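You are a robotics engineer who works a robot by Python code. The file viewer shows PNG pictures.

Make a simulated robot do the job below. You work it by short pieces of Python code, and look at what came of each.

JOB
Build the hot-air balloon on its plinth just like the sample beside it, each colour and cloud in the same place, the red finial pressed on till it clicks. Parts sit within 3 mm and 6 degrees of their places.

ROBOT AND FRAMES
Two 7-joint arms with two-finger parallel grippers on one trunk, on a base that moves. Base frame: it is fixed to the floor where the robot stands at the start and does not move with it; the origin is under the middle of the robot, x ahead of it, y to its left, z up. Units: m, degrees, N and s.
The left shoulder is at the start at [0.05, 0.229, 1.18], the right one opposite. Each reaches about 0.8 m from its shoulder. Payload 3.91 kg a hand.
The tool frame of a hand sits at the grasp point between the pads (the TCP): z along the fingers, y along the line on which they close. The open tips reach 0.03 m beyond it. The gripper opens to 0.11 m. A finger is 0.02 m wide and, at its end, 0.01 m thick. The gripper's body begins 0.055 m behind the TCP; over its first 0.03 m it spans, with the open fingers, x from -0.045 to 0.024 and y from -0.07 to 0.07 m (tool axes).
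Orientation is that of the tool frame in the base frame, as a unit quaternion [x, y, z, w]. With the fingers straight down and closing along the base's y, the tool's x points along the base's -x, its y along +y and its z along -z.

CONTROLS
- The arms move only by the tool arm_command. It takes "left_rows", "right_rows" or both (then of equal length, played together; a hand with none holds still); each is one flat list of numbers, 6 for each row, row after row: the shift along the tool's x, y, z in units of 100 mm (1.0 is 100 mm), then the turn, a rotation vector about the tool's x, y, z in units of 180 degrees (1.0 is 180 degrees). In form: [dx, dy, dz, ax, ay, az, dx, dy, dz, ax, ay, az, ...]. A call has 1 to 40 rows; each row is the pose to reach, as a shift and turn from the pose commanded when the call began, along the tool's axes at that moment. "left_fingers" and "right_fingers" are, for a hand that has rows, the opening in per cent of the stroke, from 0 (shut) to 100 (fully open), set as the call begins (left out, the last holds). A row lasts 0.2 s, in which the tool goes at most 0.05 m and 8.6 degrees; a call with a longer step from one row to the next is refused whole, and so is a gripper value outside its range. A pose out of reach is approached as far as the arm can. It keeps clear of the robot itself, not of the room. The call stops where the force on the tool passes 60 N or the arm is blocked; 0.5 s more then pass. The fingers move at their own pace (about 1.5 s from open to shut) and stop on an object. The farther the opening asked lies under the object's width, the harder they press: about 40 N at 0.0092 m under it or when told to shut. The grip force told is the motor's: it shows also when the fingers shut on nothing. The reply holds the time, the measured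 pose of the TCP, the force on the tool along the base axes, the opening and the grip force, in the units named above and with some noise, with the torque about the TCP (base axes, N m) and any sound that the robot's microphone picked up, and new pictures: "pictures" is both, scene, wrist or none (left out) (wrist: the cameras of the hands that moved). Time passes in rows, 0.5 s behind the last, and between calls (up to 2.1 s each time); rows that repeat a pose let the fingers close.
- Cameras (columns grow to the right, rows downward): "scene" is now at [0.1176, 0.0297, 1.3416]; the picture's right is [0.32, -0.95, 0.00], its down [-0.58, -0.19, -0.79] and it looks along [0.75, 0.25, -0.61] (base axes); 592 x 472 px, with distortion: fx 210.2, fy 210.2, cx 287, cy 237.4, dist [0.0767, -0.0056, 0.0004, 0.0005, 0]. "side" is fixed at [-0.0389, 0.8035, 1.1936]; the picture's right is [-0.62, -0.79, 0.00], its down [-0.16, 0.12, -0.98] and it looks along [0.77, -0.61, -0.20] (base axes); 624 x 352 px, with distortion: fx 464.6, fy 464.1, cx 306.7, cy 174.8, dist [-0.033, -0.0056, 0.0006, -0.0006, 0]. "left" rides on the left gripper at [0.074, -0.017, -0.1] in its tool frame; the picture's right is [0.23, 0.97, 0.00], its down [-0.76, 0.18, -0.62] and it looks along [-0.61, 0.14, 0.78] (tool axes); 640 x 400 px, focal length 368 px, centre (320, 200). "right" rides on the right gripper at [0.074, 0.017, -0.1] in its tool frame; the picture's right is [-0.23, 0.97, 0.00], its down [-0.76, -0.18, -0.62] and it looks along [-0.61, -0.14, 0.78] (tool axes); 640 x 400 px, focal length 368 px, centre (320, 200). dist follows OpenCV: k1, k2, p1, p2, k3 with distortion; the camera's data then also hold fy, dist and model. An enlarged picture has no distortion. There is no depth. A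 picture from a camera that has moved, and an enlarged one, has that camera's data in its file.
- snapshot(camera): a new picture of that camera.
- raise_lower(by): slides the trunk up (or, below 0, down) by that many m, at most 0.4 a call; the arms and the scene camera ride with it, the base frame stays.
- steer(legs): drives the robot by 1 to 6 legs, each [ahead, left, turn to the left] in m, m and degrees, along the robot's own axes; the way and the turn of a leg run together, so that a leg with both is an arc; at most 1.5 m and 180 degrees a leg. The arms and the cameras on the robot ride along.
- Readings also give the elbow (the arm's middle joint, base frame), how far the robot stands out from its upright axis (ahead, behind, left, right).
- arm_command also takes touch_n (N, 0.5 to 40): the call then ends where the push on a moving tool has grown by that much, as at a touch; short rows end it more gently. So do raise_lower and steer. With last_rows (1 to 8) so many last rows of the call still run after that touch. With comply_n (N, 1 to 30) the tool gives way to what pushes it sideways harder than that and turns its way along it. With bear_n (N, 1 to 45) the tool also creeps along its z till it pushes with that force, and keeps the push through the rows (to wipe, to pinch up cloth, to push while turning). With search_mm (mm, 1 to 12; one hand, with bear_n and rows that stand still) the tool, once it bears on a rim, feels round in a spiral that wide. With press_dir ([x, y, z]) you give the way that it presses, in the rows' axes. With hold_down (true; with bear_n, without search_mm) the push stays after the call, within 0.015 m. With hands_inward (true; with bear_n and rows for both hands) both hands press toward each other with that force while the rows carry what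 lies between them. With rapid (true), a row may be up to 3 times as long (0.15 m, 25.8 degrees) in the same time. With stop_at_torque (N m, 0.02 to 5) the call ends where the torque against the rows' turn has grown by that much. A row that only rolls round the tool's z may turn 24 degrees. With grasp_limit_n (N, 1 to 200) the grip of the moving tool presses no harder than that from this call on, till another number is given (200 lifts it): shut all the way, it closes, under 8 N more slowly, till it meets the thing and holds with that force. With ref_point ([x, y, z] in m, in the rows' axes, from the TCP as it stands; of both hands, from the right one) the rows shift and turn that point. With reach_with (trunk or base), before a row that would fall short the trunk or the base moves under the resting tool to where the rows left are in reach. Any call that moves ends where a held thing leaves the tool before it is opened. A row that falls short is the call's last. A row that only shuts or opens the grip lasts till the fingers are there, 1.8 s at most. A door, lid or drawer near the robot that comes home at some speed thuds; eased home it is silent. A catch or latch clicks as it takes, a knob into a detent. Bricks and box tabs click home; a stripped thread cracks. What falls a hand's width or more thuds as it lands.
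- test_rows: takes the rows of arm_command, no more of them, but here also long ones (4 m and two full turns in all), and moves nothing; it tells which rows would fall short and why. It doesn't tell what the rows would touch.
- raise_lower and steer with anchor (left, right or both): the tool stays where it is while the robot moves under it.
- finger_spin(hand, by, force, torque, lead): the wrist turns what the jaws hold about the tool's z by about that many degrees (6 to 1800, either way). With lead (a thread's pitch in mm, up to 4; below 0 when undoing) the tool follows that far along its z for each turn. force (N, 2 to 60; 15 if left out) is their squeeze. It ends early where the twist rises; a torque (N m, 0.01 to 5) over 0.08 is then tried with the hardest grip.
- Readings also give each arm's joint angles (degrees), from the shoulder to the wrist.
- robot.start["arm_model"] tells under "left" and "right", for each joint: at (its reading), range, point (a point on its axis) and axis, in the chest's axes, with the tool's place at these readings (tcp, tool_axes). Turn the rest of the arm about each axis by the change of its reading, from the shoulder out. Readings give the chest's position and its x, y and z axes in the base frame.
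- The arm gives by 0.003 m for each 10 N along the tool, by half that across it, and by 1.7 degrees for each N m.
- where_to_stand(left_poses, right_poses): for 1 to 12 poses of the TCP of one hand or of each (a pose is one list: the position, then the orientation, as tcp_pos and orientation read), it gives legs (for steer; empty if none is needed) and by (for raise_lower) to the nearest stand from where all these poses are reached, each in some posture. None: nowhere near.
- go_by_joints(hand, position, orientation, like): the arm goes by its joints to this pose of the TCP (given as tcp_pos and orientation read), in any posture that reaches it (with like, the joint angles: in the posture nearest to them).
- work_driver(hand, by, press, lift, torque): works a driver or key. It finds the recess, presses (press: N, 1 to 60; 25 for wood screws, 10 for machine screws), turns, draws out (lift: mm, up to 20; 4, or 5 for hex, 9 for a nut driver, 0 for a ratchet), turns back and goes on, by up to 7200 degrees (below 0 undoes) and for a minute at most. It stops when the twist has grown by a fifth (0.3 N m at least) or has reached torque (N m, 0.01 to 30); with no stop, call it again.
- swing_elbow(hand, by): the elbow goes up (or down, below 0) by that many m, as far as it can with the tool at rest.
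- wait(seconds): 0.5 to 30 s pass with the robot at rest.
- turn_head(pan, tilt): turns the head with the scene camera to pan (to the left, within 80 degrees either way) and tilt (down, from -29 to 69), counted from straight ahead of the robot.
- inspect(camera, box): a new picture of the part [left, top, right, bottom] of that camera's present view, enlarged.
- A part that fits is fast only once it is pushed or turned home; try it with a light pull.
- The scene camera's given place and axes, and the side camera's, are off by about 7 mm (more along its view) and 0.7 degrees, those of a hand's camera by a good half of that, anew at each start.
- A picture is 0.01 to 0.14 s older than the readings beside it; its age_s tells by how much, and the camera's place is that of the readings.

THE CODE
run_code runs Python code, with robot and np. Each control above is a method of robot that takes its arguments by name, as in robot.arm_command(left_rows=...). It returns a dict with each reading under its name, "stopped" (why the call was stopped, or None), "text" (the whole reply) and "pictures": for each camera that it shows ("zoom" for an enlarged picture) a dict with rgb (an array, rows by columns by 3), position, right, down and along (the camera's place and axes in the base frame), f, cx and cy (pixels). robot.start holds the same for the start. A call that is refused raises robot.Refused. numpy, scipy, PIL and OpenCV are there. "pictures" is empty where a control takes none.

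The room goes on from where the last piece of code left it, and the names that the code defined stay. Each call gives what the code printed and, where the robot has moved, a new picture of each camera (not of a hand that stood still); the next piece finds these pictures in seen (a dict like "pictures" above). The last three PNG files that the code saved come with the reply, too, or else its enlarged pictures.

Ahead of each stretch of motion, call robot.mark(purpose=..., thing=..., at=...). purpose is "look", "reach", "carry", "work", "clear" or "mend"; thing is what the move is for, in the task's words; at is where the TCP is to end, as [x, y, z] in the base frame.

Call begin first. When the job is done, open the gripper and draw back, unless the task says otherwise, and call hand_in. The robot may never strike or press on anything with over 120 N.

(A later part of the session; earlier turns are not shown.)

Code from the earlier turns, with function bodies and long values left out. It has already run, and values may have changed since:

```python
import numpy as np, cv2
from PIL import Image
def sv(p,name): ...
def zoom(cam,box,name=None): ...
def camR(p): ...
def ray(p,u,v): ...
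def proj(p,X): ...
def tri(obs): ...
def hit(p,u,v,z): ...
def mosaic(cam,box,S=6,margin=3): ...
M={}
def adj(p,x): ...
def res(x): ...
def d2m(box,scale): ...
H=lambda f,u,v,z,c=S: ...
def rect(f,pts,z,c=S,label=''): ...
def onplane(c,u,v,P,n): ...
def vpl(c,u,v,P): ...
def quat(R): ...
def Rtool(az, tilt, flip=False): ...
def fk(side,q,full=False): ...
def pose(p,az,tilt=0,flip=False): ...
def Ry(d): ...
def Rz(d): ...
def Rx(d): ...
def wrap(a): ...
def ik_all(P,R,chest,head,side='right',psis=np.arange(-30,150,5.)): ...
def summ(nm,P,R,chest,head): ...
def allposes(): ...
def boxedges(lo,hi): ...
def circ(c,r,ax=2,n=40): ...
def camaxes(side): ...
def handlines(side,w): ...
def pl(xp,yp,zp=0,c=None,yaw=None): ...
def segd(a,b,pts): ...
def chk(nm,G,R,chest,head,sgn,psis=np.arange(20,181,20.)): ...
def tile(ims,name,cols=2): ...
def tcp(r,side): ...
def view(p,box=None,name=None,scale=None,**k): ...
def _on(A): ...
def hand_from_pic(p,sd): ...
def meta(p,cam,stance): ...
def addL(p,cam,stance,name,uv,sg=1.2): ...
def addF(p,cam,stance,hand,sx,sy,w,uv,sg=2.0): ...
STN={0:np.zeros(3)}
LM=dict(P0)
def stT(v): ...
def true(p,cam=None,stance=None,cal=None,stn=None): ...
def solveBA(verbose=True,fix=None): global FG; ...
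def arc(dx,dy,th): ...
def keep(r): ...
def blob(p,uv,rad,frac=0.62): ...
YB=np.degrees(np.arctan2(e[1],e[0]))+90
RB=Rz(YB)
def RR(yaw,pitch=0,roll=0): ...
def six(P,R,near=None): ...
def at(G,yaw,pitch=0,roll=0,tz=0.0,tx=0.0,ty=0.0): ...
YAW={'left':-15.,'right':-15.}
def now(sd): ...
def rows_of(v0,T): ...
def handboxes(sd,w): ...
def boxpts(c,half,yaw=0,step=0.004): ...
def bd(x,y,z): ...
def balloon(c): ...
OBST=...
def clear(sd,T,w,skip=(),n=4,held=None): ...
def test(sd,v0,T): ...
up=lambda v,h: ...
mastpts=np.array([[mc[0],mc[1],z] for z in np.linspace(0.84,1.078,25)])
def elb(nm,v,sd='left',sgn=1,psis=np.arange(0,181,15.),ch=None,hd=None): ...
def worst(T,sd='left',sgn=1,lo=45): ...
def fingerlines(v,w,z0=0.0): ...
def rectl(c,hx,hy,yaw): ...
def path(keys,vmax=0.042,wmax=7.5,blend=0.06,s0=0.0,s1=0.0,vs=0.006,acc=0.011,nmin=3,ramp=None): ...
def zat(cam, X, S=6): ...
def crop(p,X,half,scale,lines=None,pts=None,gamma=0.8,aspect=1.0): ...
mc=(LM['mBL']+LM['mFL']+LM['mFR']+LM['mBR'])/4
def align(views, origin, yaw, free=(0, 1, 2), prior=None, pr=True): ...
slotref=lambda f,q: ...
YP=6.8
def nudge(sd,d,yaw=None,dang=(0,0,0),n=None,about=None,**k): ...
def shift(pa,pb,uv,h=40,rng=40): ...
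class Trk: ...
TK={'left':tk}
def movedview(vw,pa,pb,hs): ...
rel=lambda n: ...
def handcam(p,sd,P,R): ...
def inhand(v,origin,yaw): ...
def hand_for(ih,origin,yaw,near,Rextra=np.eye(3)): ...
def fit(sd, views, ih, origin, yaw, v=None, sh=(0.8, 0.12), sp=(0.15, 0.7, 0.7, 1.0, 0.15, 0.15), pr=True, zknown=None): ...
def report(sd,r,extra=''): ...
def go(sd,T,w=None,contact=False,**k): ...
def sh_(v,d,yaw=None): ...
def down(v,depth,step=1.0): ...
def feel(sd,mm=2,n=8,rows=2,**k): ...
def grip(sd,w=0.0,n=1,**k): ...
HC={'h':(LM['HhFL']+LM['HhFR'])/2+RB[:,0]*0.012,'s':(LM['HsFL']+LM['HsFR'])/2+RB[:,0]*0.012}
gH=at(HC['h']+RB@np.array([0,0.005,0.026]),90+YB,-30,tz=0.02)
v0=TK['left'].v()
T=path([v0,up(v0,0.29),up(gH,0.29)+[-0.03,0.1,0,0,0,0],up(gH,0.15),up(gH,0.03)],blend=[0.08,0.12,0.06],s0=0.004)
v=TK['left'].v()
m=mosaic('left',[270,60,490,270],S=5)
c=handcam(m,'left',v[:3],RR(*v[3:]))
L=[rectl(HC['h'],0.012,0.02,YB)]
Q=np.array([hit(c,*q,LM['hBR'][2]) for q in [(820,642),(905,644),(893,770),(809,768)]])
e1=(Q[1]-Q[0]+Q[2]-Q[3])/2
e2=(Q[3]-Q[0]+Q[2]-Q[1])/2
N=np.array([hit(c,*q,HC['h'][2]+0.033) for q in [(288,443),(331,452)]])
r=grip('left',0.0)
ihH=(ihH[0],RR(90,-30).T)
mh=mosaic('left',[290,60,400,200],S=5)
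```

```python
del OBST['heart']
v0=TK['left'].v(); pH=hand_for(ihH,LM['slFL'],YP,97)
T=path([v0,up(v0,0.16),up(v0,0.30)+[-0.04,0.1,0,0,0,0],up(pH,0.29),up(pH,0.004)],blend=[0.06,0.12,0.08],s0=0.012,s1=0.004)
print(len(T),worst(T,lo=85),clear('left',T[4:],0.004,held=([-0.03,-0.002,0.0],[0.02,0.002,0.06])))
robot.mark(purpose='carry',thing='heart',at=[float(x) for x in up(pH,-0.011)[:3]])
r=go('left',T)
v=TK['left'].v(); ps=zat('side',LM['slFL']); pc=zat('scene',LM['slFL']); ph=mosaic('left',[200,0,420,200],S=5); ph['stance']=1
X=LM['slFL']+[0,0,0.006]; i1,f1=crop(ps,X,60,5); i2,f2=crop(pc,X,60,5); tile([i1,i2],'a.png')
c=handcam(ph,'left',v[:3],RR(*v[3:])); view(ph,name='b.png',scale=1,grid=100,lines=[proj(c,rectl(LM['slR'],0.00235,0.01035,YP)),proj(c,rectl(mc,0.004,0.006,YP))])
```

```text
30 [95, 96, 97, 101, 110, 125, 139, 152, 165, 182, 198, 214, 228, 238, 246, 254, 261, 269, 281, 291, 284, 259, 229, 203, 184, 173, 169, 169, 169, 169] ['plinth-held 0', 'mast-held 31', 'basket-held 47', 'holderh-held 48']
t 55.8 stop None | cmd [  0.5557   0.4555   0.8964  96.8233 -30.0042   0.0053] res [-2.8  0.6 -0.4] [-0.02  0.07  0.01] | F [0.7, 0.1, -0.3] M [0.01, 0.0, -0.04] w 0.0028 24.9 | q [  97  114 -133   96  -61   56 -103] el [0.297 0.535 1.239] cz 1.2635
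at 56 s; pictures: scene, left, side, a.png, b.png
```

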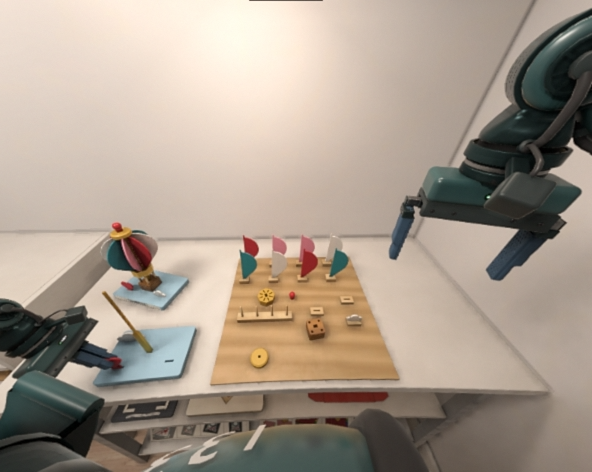

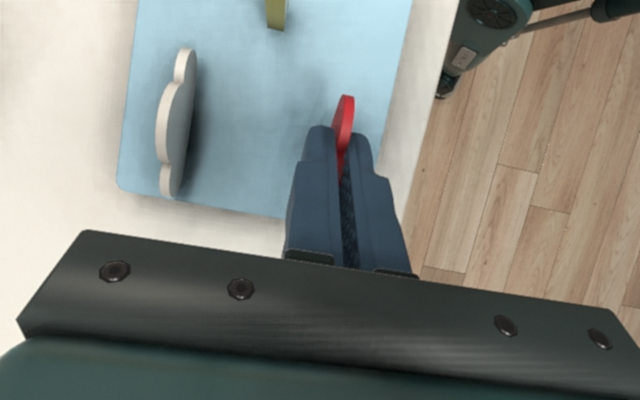

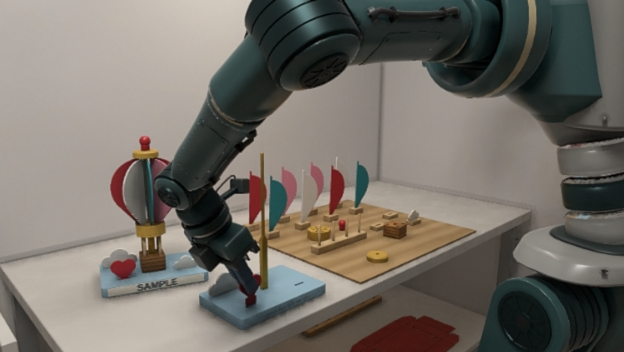

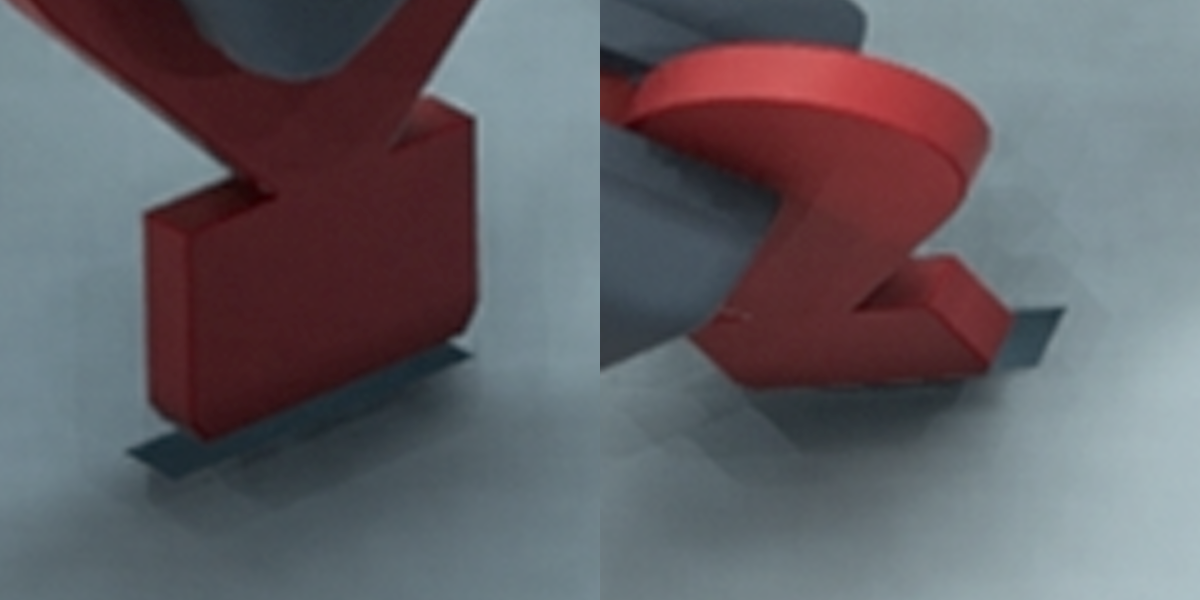

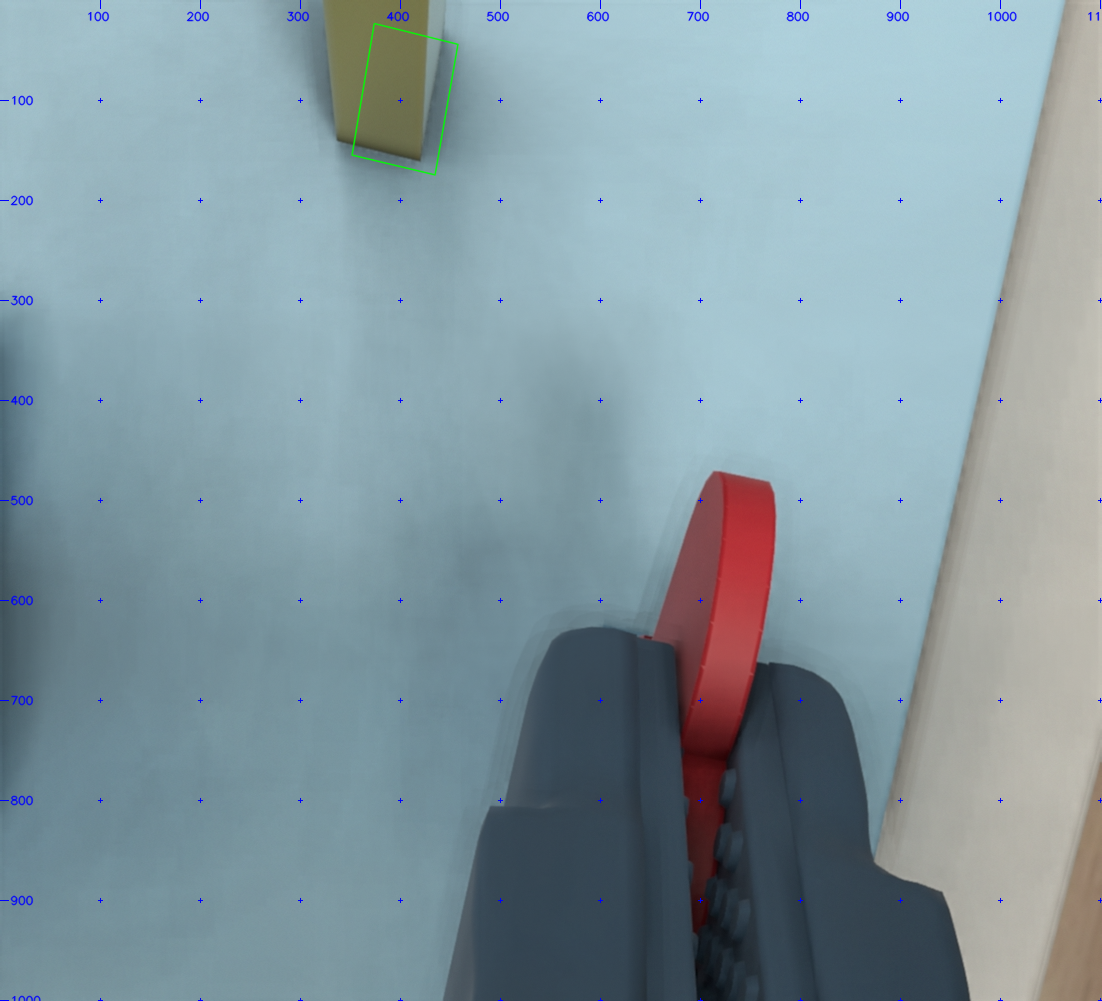

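```python
SW,SL=2.35,10.35
rel=lambda n,o:(LM[n]-o)@Rz(YP)*1e3
g=lambda u,v:f2(u-600,v)
vs_=(ps,slotref(f1,[(124,453),None,(474,355),(171,480)]),[((2,10,12),f1(144,213)),((-2,10,12),f1(188,234)),((-2,-10,12),f1(474,117)),((2,10,1.2),f1(151,403)),((-2,8.8,0),f1(207,442)),((-2,-10,1.2),f1(480,303)),((-2,-8.8,0),f1(466,331))],0.6)
vc_=(pc,slotref(g,[None,(1067,306),(1039,365),None]),[((-2,-10,12),g(925,305)),((2,-10,12),g(949,254)),((-2,-10,1.2),g(987,365)),((2,-10,1.2),g(1014,316))],0.6)
vh_=(ph,[(rel('mBL',LM['slFL']),(337,141)),(rel('mFL',LM['slFL']),(421,161))],[((2,0,43.5),(683,753))],2.0)
for V in ([vs_,vc_],[vs_,vh_],[vs_,vc_,vh_]): d,ih2,vt=fit('left',V,ihH,LM['slFL'],YP,sh=(1.5,0.12))
for z in TK['left'].res[-8:]: print((z[:3]*1e3).round(1))
```

```text
offset [-2.4   0.73  3.1  -0.41  0.06  0.09] +- [0.14 0.13 0.13 0.31 0.18 0.18] | rms 0.71 max 1.6 hand [-1.38  0.22 -0.62 -0.01  0.03  0.02] part [-0.01  0.08 -0.14 -0.4   0.03  0.04]
offset [-2.68  0.86  3.18 -0.06 -0.09  0.04] +- [0.21 0.21 0.18 0.28 0.18 0.18] | rms 0.77 max 1.7 hand [-1.48  0.55 -1.01 -0.04  0.03 -0.02] part [-0.21 -0.1   0.32 -0.02 -0.13  0.04]
offset [-2.49  0.75  3.15 -0.22 -0.1   0.02] +- [0.12 0.12 0.13 0.26 0.17 0.18] | rms 0.78 max 1.9 hand [-1.34  0.57 -1.17 -0.05  0.04 -0.06] part [-0.14 -0.21  0.46 -0.18 -0.15  0.07]
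[ -1.3  -0.5 -12.7]
[ 0.3  0.4 -1.7]
[-0.7  1.1 -7.4]
[ 0.8 -0.2 -2.2]
[-1.3  0.7  1.4]
[-0.9 -0.2  1.3]
[-2.4  0.3 -0.3]
[-3.3  0.9 -0.4]
at 56 s; pictures: none, as the robot has not moved
```

```python
def follow(vw,pb,ref_uv=None,part_uv=None,h=25,rng=40):
    # the same picked points in a new picture: the group that moves in the picture is shifted by template matching
    pa=vw[0]; o=np.array([pb['cx']-pa['cx'],pb['cy']-pa['cy']]); dr=dp=o
    if ref_uv is not None: dr,q=shift(pa,pb,ref_uv,h,rng); print('ref shift',dr.round(1),round(float(q),3))
    if part_uv is not None: dp,q=shift(pa,pb,part_uv,h,rng); print('part shift',dp.round(1),round(float(q),3))
    return (pb,[(X,np.array(uv)+dr) for X,uv in vw[1]],[(X,np.array(uv)+dp) for X,uv in vw[2]],vw[3])
v0=TK['left'].v(); r=go('left',path([v0,sh_(v0,[2.2,-0.7,-1.7])],vmax=0.002,acc=0.002))
ps2=zat('side',LM['slFL']); pc2=zat('scene',LM['slFL']); ph2=mosaic('left',[200,0,420,200],S=5); ph2['stance']=1
vs2=follow(vs_,ps2,part_uv=f1(300,170),h=(45,22)); vh2=follow(vh_,ph2,ref_uv=(380,130),h=(70,45),rng=60)
d,ih3,vt=fit('left',[vs2,vh2],ih2,LM['slFL'],YP,sh=(2,0.12),sp=(0.05,0.1,0.1,0.2,0.1,0.1))
i1,f1=crop(ps2,X,60,5); i2,f2=crop(pc2,X,60,5); tile([i1,i2],'a.png')
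```

```text
t 56.5 stop None | cmd [  0.5577   0.455    0.8951  96.8324 -29.9989   0.0159] res [-1.  -0.3  1.2] [-0.03  0.09 -0.02] | F [0.0, 0.2, 0.1] M [0.01, 0.0, -0.01] w 0.0028 25.3 | q [  97  113 -133   96  -61   56 -103] el [0.304 0.533 1.237] cz 1.2635
part shift [-5.1 -2.9] 0.998
ref shift [28.6 10.3] 0.99
offset [ 0.19  0.32  2.83 -0.18 -0.15  0.07] +- [0.15 0.13 0.16 0.17 0.15 0.14] | rms 0.72 max 1.7 hand [-0.65  0.96 -0.15 -0.03  0.03 -0.03] part [-0.02  0.    0.01  0.02 -0.05  0.01]
at 57 s; pictures: scene, side, a.png
```

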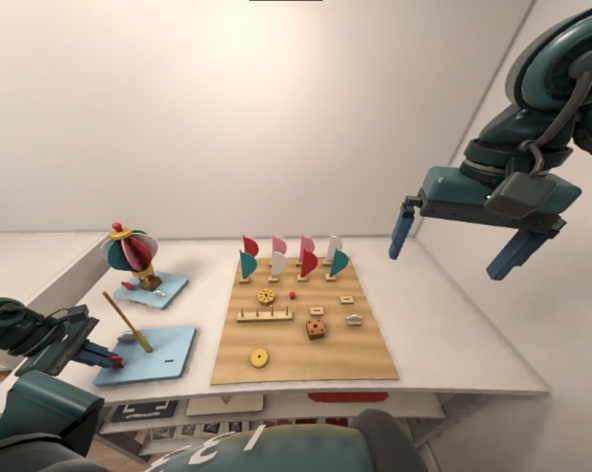

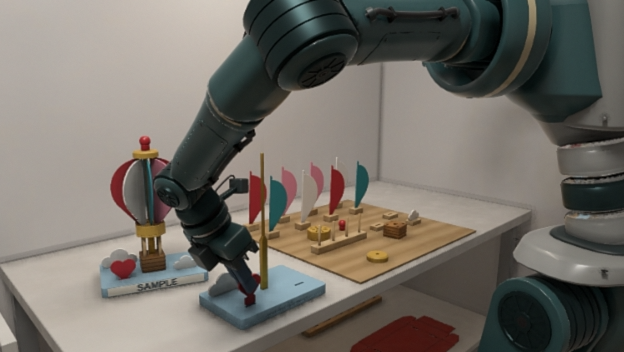

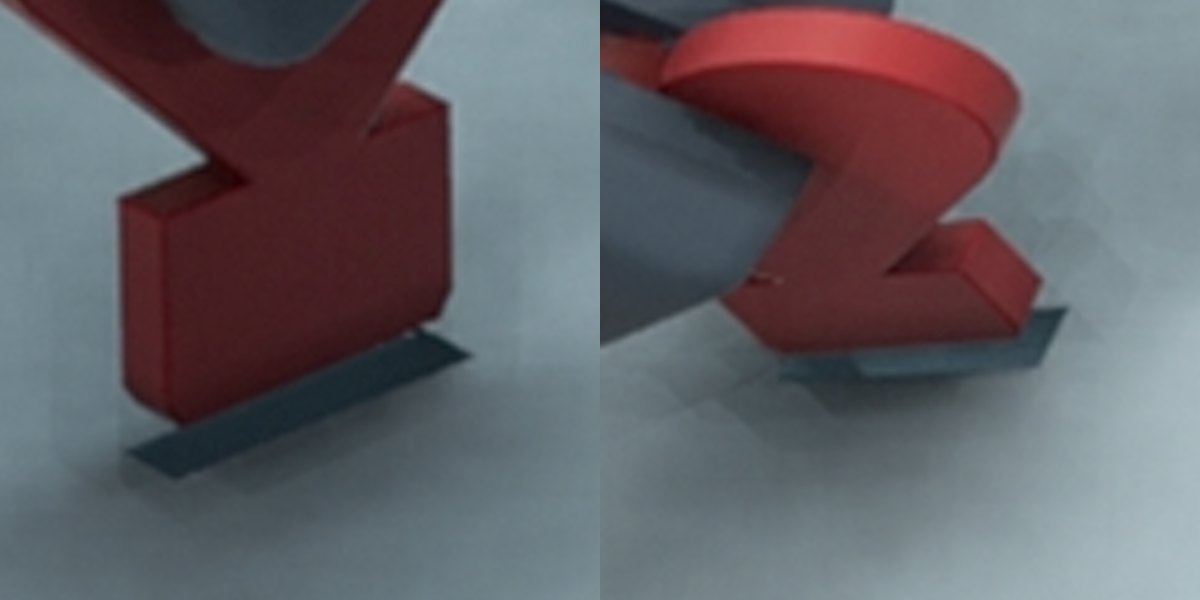

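```python
def lin(a,b,n): return [a+(b-a)*(i+1)/n for i in range(n)]
v0=TK['left'].v(); v1=sh_(v0,[-0.15,-0.3,-3.0]); T=lin(v0,v1,2)+down(v1,13.0,1.45)
r=go('left',T,touch_n=8,contact=True)
ps=zat('side',LM['slFL']); i1,f1=crop(ps,LM['slFL']+[0,0,0.008],90,4); Image.fromarray(i1).save('a.png'); print('down',(TK['left'].v()[2]-v0[2])*1e3)
```

```text
t 58.0 stop stopped in row 5 (left hand): the force on the tool changed by as much as was asked; the commanded pose now lies on the row's line, as far along as the tool got | cmd [  0.5576   0.4549   0.8937  96.8359 -29.9978   0.0234] res [-1.2  0.1  0.3] [ 0.01  0.09 -0.03] | F [0.2, 0.4, 0.0] M [-0.02, -0.03, -0.02] w 0.0028 24.5 | q [  97  113 -133   96  -61   55 -104] el [0.304 0.535 1.239] cz 1.2635
  >> ["stopped in row 5 (left hand): the force on the tool changed by as much as was asked; the commanded pose now lies on the row's line, as far along as the tool got"]
down -1.4242570108611297
at 58 s; pictures: scene, side, a.png
```

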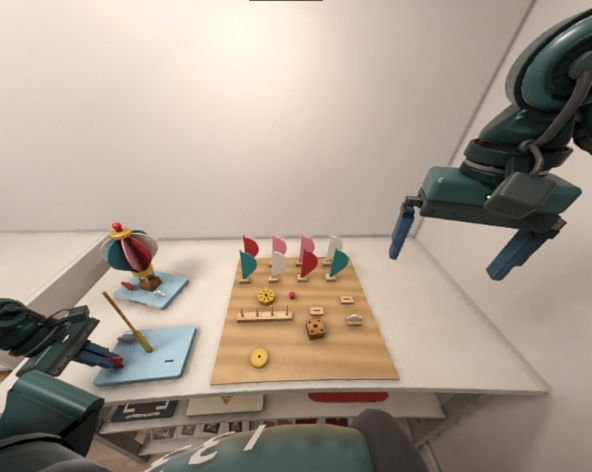

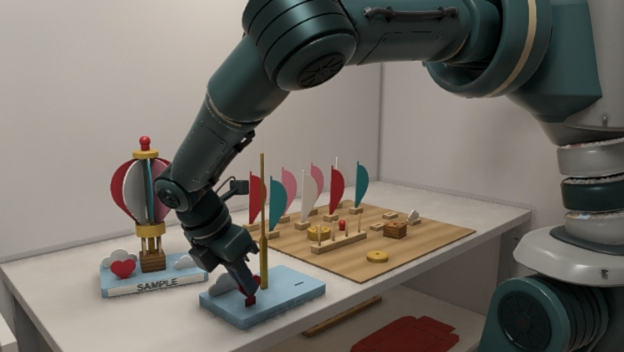

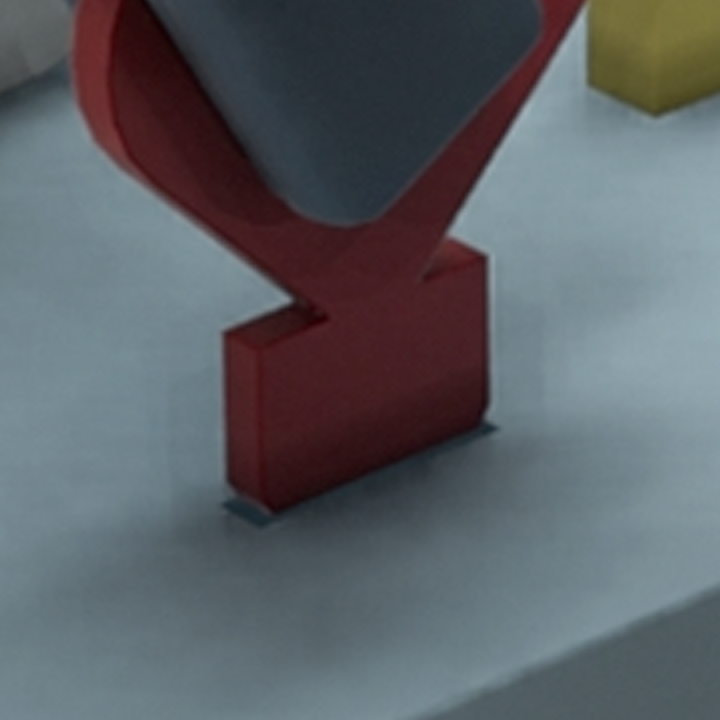

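```python
ps3=zat('side',LM['slFL']); pc3=zat('scene',LM['slFL']); ph3=mosaic('left',[200,0,420,200],S=5); ph3['stance']=1
_f1=crop(ps3,X,60,5)[1]
vs3=follow(vs_,ps3,part_uv=_f1(300,170),h=(45,22)); vh3=follow(vh_,ph3,ref_uv=(380,130),h=(70,45),rng=60); vc3=follow(vc_,pc3,part_uv=f2(300,130),h=(20,20))
vc2=follow(vc_,pc2,part_uv=f2(300,130),h=(20,20))
print('before'); fit('left',[vs2,vc2],ih2,LM['slFL'],YP,sh=(2,0.12),sp=(0.05,0.1,0.1,0.2,0.1,0.1))
for V in ([vs3,vc3],[vs3,vh3],[vs3,vc3,vh3]): d,ih3,vt=fit('left',V,ih2,LM['slFL'],YP,sh=(2,0.12),sp=(0.05,0.1,0.1,0.2,0.1,0.1))
i1,_=crop(ps3,LM['slFL']+[0,0,0.002],42,7,gamma=0.6); i2,_=crop(pc3,LM['slFL']+[0,0,0.002],42,7,gamma=0.6); tile([i1,i2],'a.png')
```

```text
part shift [-3.2  4.3] 0.996
ref shift [28.6 11. ] 0.99
part shift [ 9.7 -4.2] 0.993
part shift [ 6.2 -7.2] 0.996
before
offset [ 0.56  0.16  2.68 -0.28 -0.08  0.13] +- [0.14 0.12 0.13 0.19 0.15 0.15] | rms 0.71 max 1.8 hand [-0.17  0.98  1.14 -0.03  0.03  0.02] part [-0.    0.    0.   -0.08  0.02  0.02]
offset [ 0.71 -0.55  0.28 -0.27 -0.08  0.12] +- [0.14 0.12 0.13 0.19 0.15 0.15] | rms 0.75 max 1.8 hand [ 0.06  0.29 -1.25 -0.03  0.03  0.02] part [ 0.    0.   -0.   -0.07  0.02  0.01]
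offset [ 0.31 -0.38  0.43 -0.16 -0.15  0.06] +- [0.14 0.13 0.16 0.17 0.15 0.14] | rms 0.73 max 1.8 hand [-0.32  0.42 -1.12 -0.03  0.03 -0.04] part [-0.02  0.01  0.    0.03 -0.05  0.01]
offset [ 0.52 -0.48  0.36 -0.21 -0.12  0.04] +- [0.11 0.1  0.13 0.17 0.15 0.14] | rms 0.79 max 1.8 hand [-0.09  0.38 -1.2  -0.03  0.05 -0.08] part [ 0.   -0.04  0.02 -0.02 -0.05  0.03]
at 58 s; pictures: a.png
```

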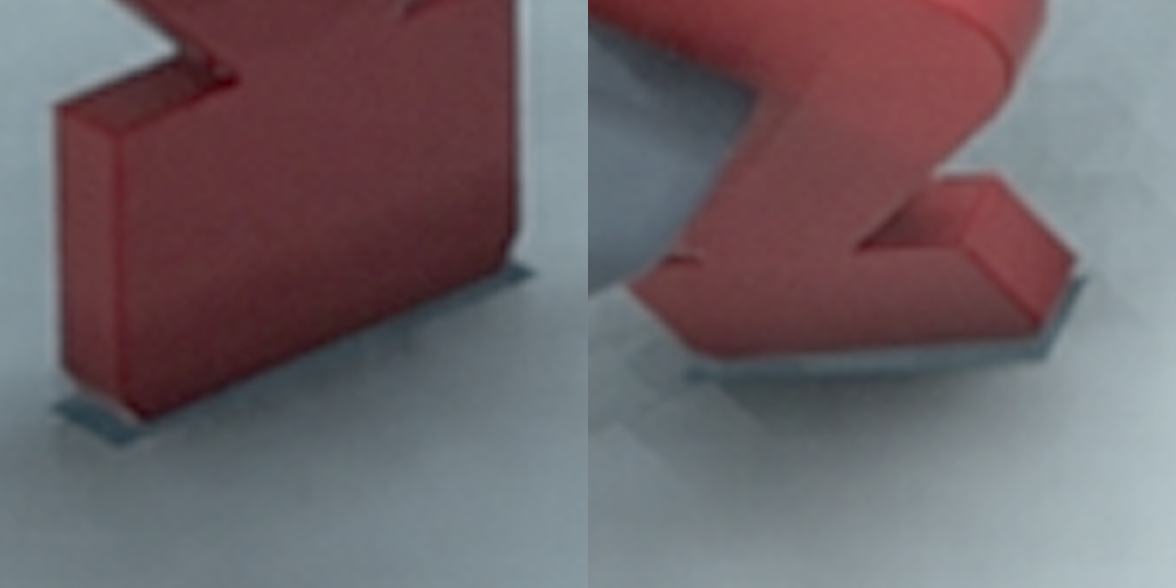

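```python
def bear(sd,T,n,**k):
    R=RR(*TK[sd].v()[3:]); return go(sd,T,bear_n=n,press_dir=[float(x) for x in R.T@np.array([0,0,-1.])],contact=True,**k)
robot.mark(purpose='work',thing='heart',at=[float(x) for x in up(pH,-0.011)[:3]])
v0=TK['left'].v(); v1=sh_(v0,[-0.85,0.35,0]); r=bear('left',lin(v0,v1,2)+[v1]*5,5)
ps=zat('side',LM['slFL']); i1,f1=crop(ps,LM['slFL']+[0,0,0.012],110,3); Image.fromarray(i1).save('a.png'); print('down',(TK['left'].v()[2]-v0[2])*1e3)
```

```text
t 59.5 stop None | cmd [  0.5567   0.4553   0.8936  96.8309 -30.0034   0.0164] res [-0.2  0.1  0.2] [-0.1  -0.1  -0.03] | F [0.8, 1.1, 4.7] M [0.02, -0.05, -0.02] w 0.0028 25.1 | q [  97  113 -134   96  -60   55 -104] el [0.304 0.535 1.239] cz 1.2636
down -0.06948933244255162
at 60 s; pictures: scene, side, a.png
```

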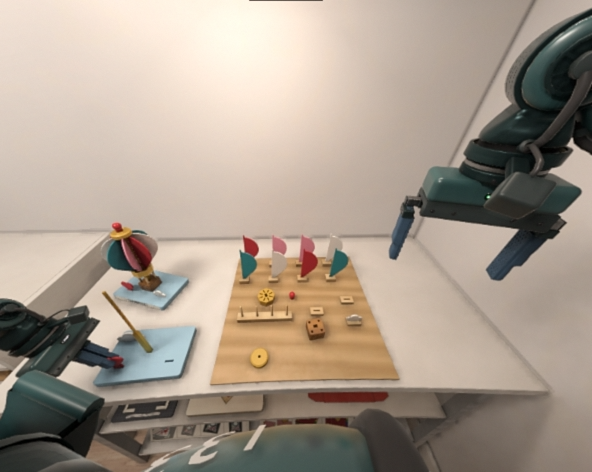

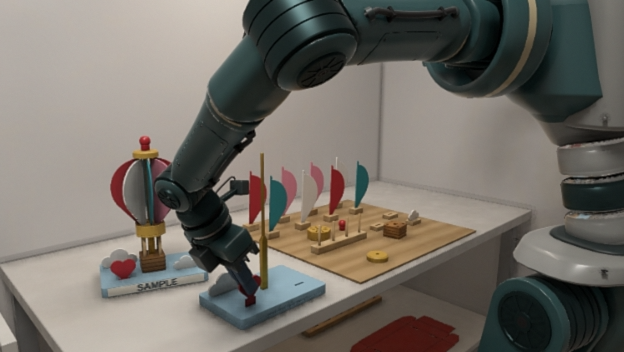

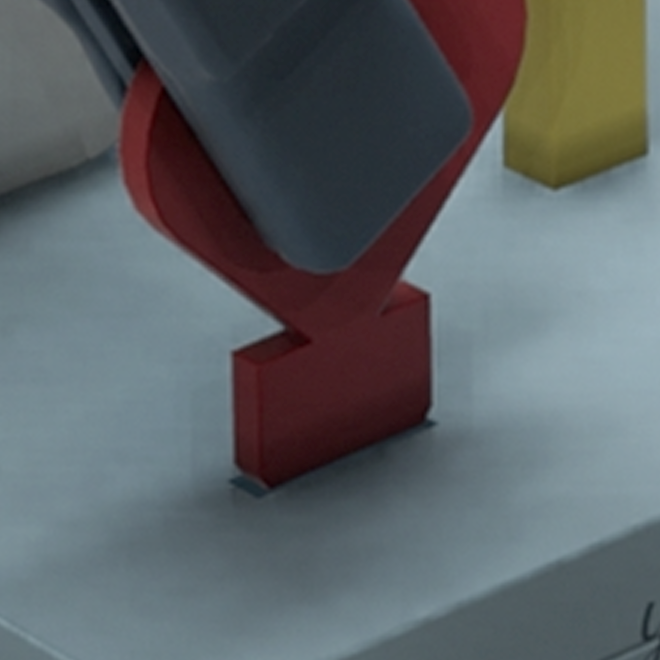

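```python
ps4=zat('side',LM['slFL']); pc4=zat('scene',LM['slFL'])
vs4=follow(vs_,ps4,part_uv=_f1(300,170),h=(45,22)); vc4=follow(vc_,pc4,part_uv=f2(300,130),h=(20,20))
d,ih3,vt=fit('left',[vs4,vc4],ih2,LM['slFL'],YP,sh=(2,0.12),sp=(0.05,0.1,0.1,0.2,0.1,0.1))
v0=TK['left'].v(); r=feel('left',2,8)
ps=zat('side',LM['slFL']); i1,f1=crop(ps,LM['slFL']+[0,0,0.012],110,3); Image.fromarray(i1).save('a.png'); print('down',(TK['left'].v()[2]-v0[2])*1e3)
```

```text
part shift [-2.6  4.5] 0.99
part shift [ 9.3 -3.7] 0.991
offset [ 0.55 -0.63  0.25 -0.27 -0.08  0.12] +- [0.14 0.12 0.13 0.19 0.15 0.15] | rms 0.74 max 1.8 hand [ 0.82 -0.21 -1.22 -0.03  0.03  0.02] part [ 0.   -0.   -0.   -0.07  0.02  0.01]
t 64.3 stop stopped in row 2 (left hand): it sank and bears again, or is held from two sides; the commanded pose is now the measured one | cmd [  0.5561   0.456    0.8832  96.8263 -30.0193   0.0171] res [-0.5  0.4 -6.7] [-0.32 -0.04 -0.1 ] | F [-0.2, 0.0, -0.3] M [0.01, -0.02, 0.0] w 0.0028 25.1 | q [  98  111 -137   94  -58   53 -106] el [0.309 0.533 1.238] cz 1.2634
  >> ['the left tool went since the first touch: [-0.0007, 0.0009, -0.012]', 'stopped in row 2 (left hand): it sank and bears again, or is held from two sides; the commanded pose is now the measured one']
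down -10.350888959264836
at 64 s; pictures: scene, left, side, a.png
```

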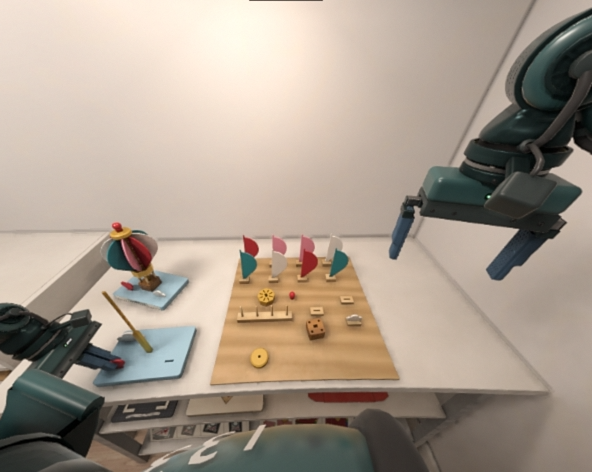

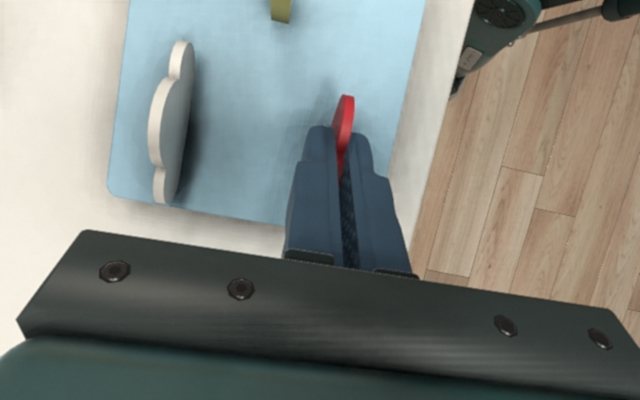

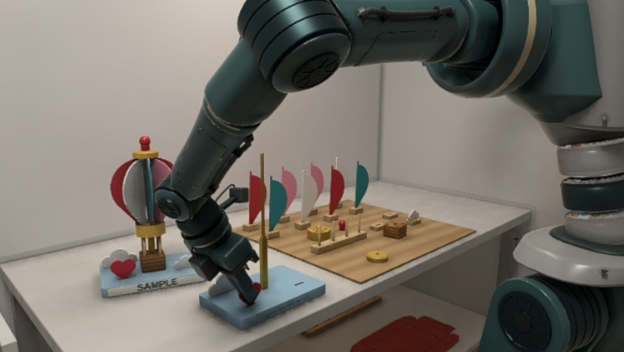

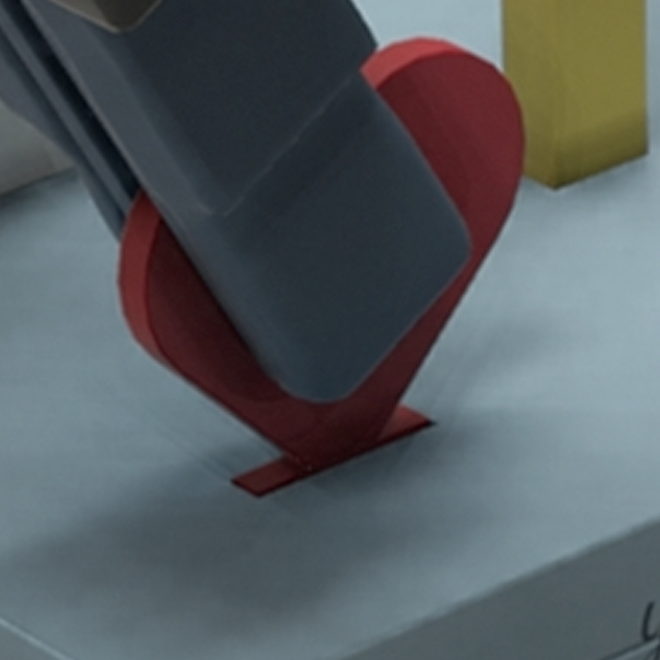

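```python
p=zoom('left',[400,0,640,150]); p['cam']='left'; p['stance']=1; view(p,name='a.png',scale=1.5,gamma=0.6,grid=100); pbase=true(p)
TABLE=lambda y:0.5281-(y-0.1964)*np.tan(np.radians(5.3))
for nm,v in [('gB4',at([0.963,-0.135,0.96],95.3)),('gB1',at([0.934,0.18,0.96],95.3)),('pl7',at([0.637,0.394,1.06],187)),('btop',at([mc[0],mc[1],1.115],97,42,tz=0.022))]:
    for ch,hd in [([0.222,0.12,1.26],40),([0.222,0.13,1.26],44)]:
        o=[a for a in ik_all(v[:3],RR(*v[3:]),np.array(ch),hd,'right',np.array([80.])) if a['q'][5]<0 and a['q'][1]<100]; print(nm,hd,[a['q'].round(0) for a in o])
```

```text
gB4 40 [array([ 47.,  69., -44.,  46.,  77., -84., -84.])]
gB4 44 [array([ 29.,  74., -25.,  48.,  76., -84., -85.])]
gB1 40 [array([ 71.,  41., -73.,  47.,  76., -84., -50.])]
gB1 44 [array([ 67.,  50., -68.,  56.,  76., -85., -48.])]
pl7 40 [array([ 82.,  20., -81.,  85.,  82., -96., -83.])]
pl7 44 [array([ 81.,  28., -80.,  92.,  82., -96., -80.])]
btop 40 [array([ 80.,  44., -76., 120.,  74., -60.,  19.])]
btop 44 [array([ 78.,  52., -73., 125.,  73., -60.,  21.])]
at 64 s; pictures: a.png
```

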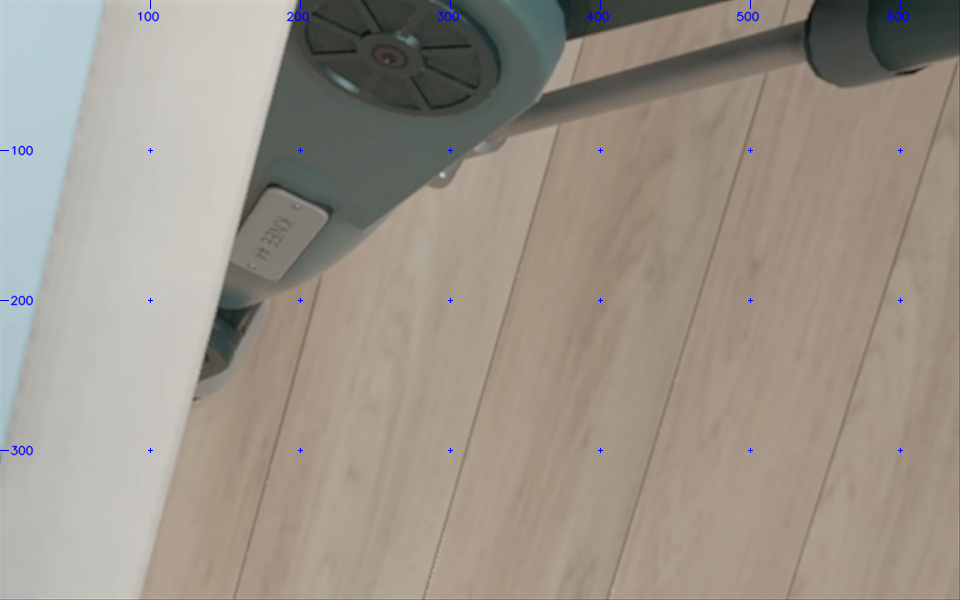

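```python
OBST['heartP']=boxpts(LM['slFL']+[0,0,0.019],[0.002,0.022,0.019],YP)
park=np.array([0.549,0.1585,1.23,-40,10,0])
robot.mark(purpose='clear',thing='heart',at=[float(x) for x in park[:3]])
r=grip('left',0.02)
v0=TK['left'].v(); k1=up(v0,0.30)+[-0.01,0,0,0,0,0]; T=path([v0,k1,park],blend=0.1,s0=0.004)
print(len(T),worst(T,lo=80),clear('left',T,0.02)); tt=test('left',v0,T); print(tt)
if 'every row' in tt:
    r=go('left',T)
```

```text
t 65.0 stop None | cmd [  0.5561   0.456    0.8832  96.8263 -30.0193   0.0171]  | F [-0.8, 0.4, -0.1] M [0.0, 0.0, 0.01] w 0.0197 0.0 | q [  98  111 -137   94  -58   53 -106] el [0.312 0.535 1.236] cz 1.2635
30 [170, 170, 170, 176, 192, 215, 242, 272, 298, 305, 301, 297, 294, 292, 291, 291, 290, 290, 288, 286, 282, 275, 268, 262, 256, 252, 249, 247, 246, 245] ['heartP-tip 7', 'plinth-tip 19', 'mast-cam 36', 'bigP-finger 40']
every row is in reach
t 71.3 stop None | cmd [  0.5476   0.1593   1.2295 -40.006   10.0029  -0.0117] res [-1.2  0.8 -0.6] [-0.21  0.12 -0.13] | F [-0.6, -0.1, 0.0] M [-0.01, 0.02, -0.02] w 0.0197 0.1 | q [  94   64  -53  139  -65  108 -126] el [0.544 0.454 1.289] cz 1.2634
at 71 s; pictures: scene, left, side
```

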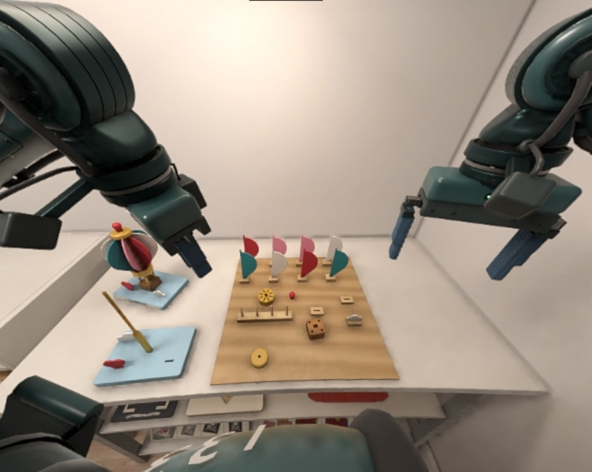

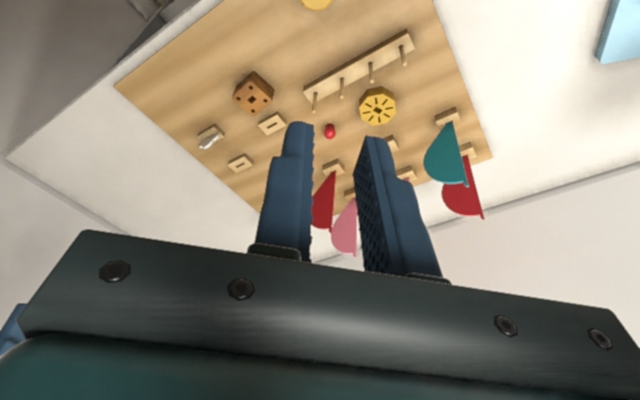

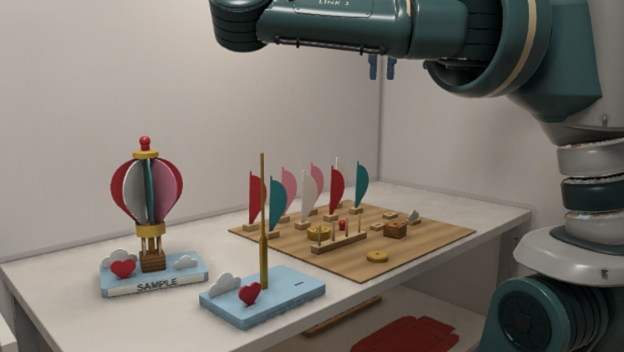

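```python
dw=Rz(15)@np.array([0.225-0.2212,0.125-0.0184,0])
robot.mark(purpose='reach',thing='small cloud',at=[0.714,-0.17,0.875])
r=keep(robot.steer(legs=[arc(dw[0],dw[1],57)])); print(r['stopped'],r['robot x, y, heading'],r['chest position'],r['chest axes'])
r=keep(robot.turn_head(pan=-24,tilt=48)); print(r['text'])
STANCE=2; STN[2]=np.zeros(3)
YAW['left']+=57; YAW['right']+=57
for sd in ['left','right']:
    v=now(sd); TK[sd]=Trk(v); TK[sd].meas(v[:3],RR(*v[3:])); TK[sd].meas(*tcp(r,sd)); print(sd,TK[sd].v())
CH=np.array(r['chest position']); HD=np.degrees(np.arctan2(r['chest axes'][0][1],r['chest axes'][0][0])); print(CH,HD)
```

```text
None [0.2243, 0.1256, 41.9] [0.2249, 0.1237, 1.2638] [[0.7453, 0.6667, 0.0001], [-0.6667, 0.7453, 0.0004], [0.0002, -0.0003, 1.0]]
clock: 75.9
left_tcp_pos: [0.2859, 0.4752, 1.2296]
left_orientation: [-0.145, 0.986, 0.01, 0.087]
left_ft_force: [0.5, 0.0, -0.4]
left_moment: [-0.03, 0.0, -0.01]
left_grip_width: 0.0197
left_finger_force: 0.1
left_joint angles: [94.1, 64.6, -53.3, 139.0, -65.0, 107.7, -125.8]
left_elbow: [0.0353, 0.6309, 1.2866]
right_tcp_pos: [0.5983, 0.3124, 1.2298]
right_orientation: [-0.357, 0.934, 0.0, 0.0]
right_ft_force: [-1.1, -0.1, -0.3]
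right_moment: [0.04, -0.02, 0.01]
right_grip_width: 0.1099
right_finger_force: 0.1
right_joint angles: [93.7, 30.3, -65.1, 105.0, -79.2, 114.8, -102.2]
right_elbow: [0.7139, 0.0695, 1.2922]
trunk travel left (down, up): [-0.484, 0.019]
robot x, y, heading: [0.2242, 0.1257, 41.9]
stands out: [0.447, 0.295, 0.567, 0.437]
chest position: [0.2246, 0.1241, 1.2638]
chest axes: [[0.7451, 0.667, 0.0], [-0.667, 0.7451, 0.0], [0.0, 0.0, 1.0]]
head pan, tilt: [-24.0, 48.1]
left [ 0.2864  0.4755  1.2295 16.7378 10.0799 -0.2592]
right [ 0.5976  0.312   1.2305 41.8429  0.0279  0.0117]
[0.2246 0.1241 1.2638] 41.834327584064084
at 76 s; pictures: scene, right, left, side
```

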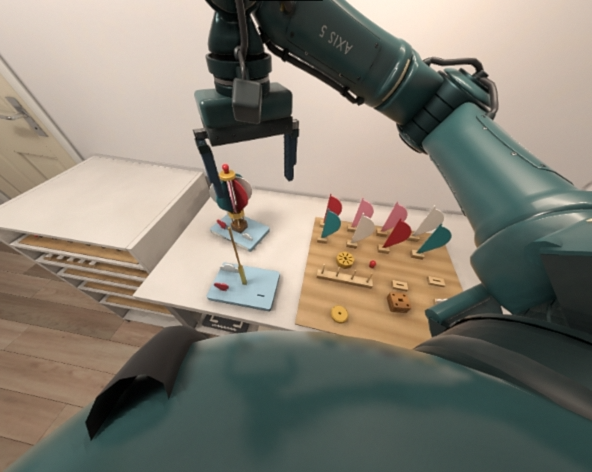

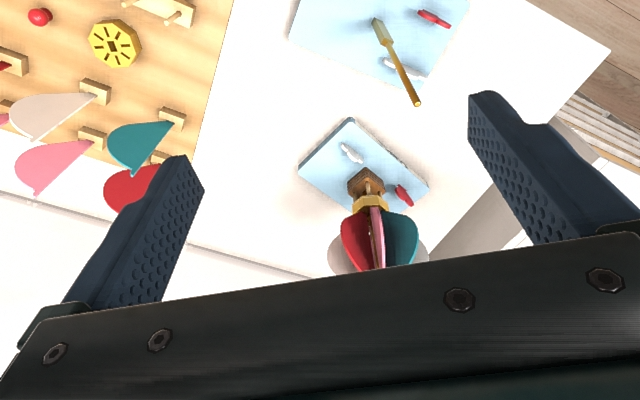

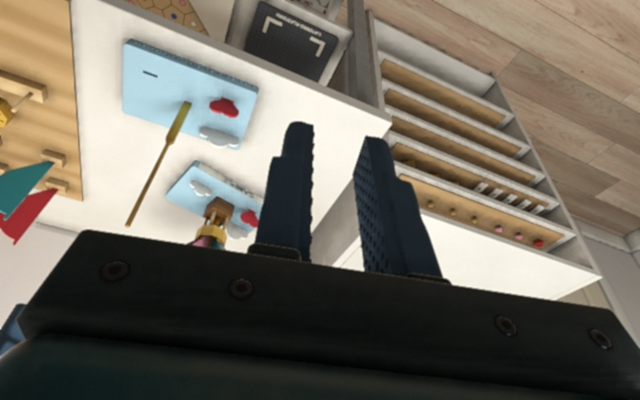

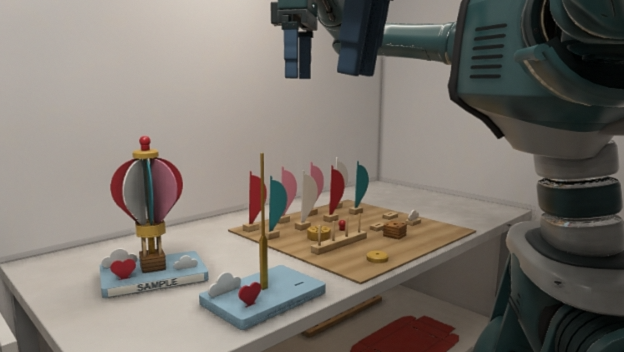

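```python
M['scene2']=mosaic('scene',[200,160,460,325]); M['left2']=mosaic('left',[0,30,270,250],S=5); M['right2']=mosaic('right',[0,0,460,280],S=4)
for k in ['scene2','left2','right2']: M[k]['stance']=2
names_=['bFL','bBL','cap','bask','hBL','hBR','hFL','hFR','fin','ring','p1t','p2t','p3t','p4t','slR','mtop','mBL','mFL','mFR','mBR','gF1','gB1','gF2','gB2','gF3','gF4','gB3','gB4']
XX=np.array([LM[n] for n in names_])
view(M['scene2'],name='a.png',scale=1,pts=proj(true(M['scene2']),XX),grid=0)
view(M['left2'],name='b.png',scale=0.8,pts=proj(true(M['left2']),XX),grid=0)
view(M['right2'],name='c.png',scale=0.8,pts=proj(true(M['right2']),XX),grid=0)
```

```text
at 76 s; pictures: a.png, b.png, c.png
```

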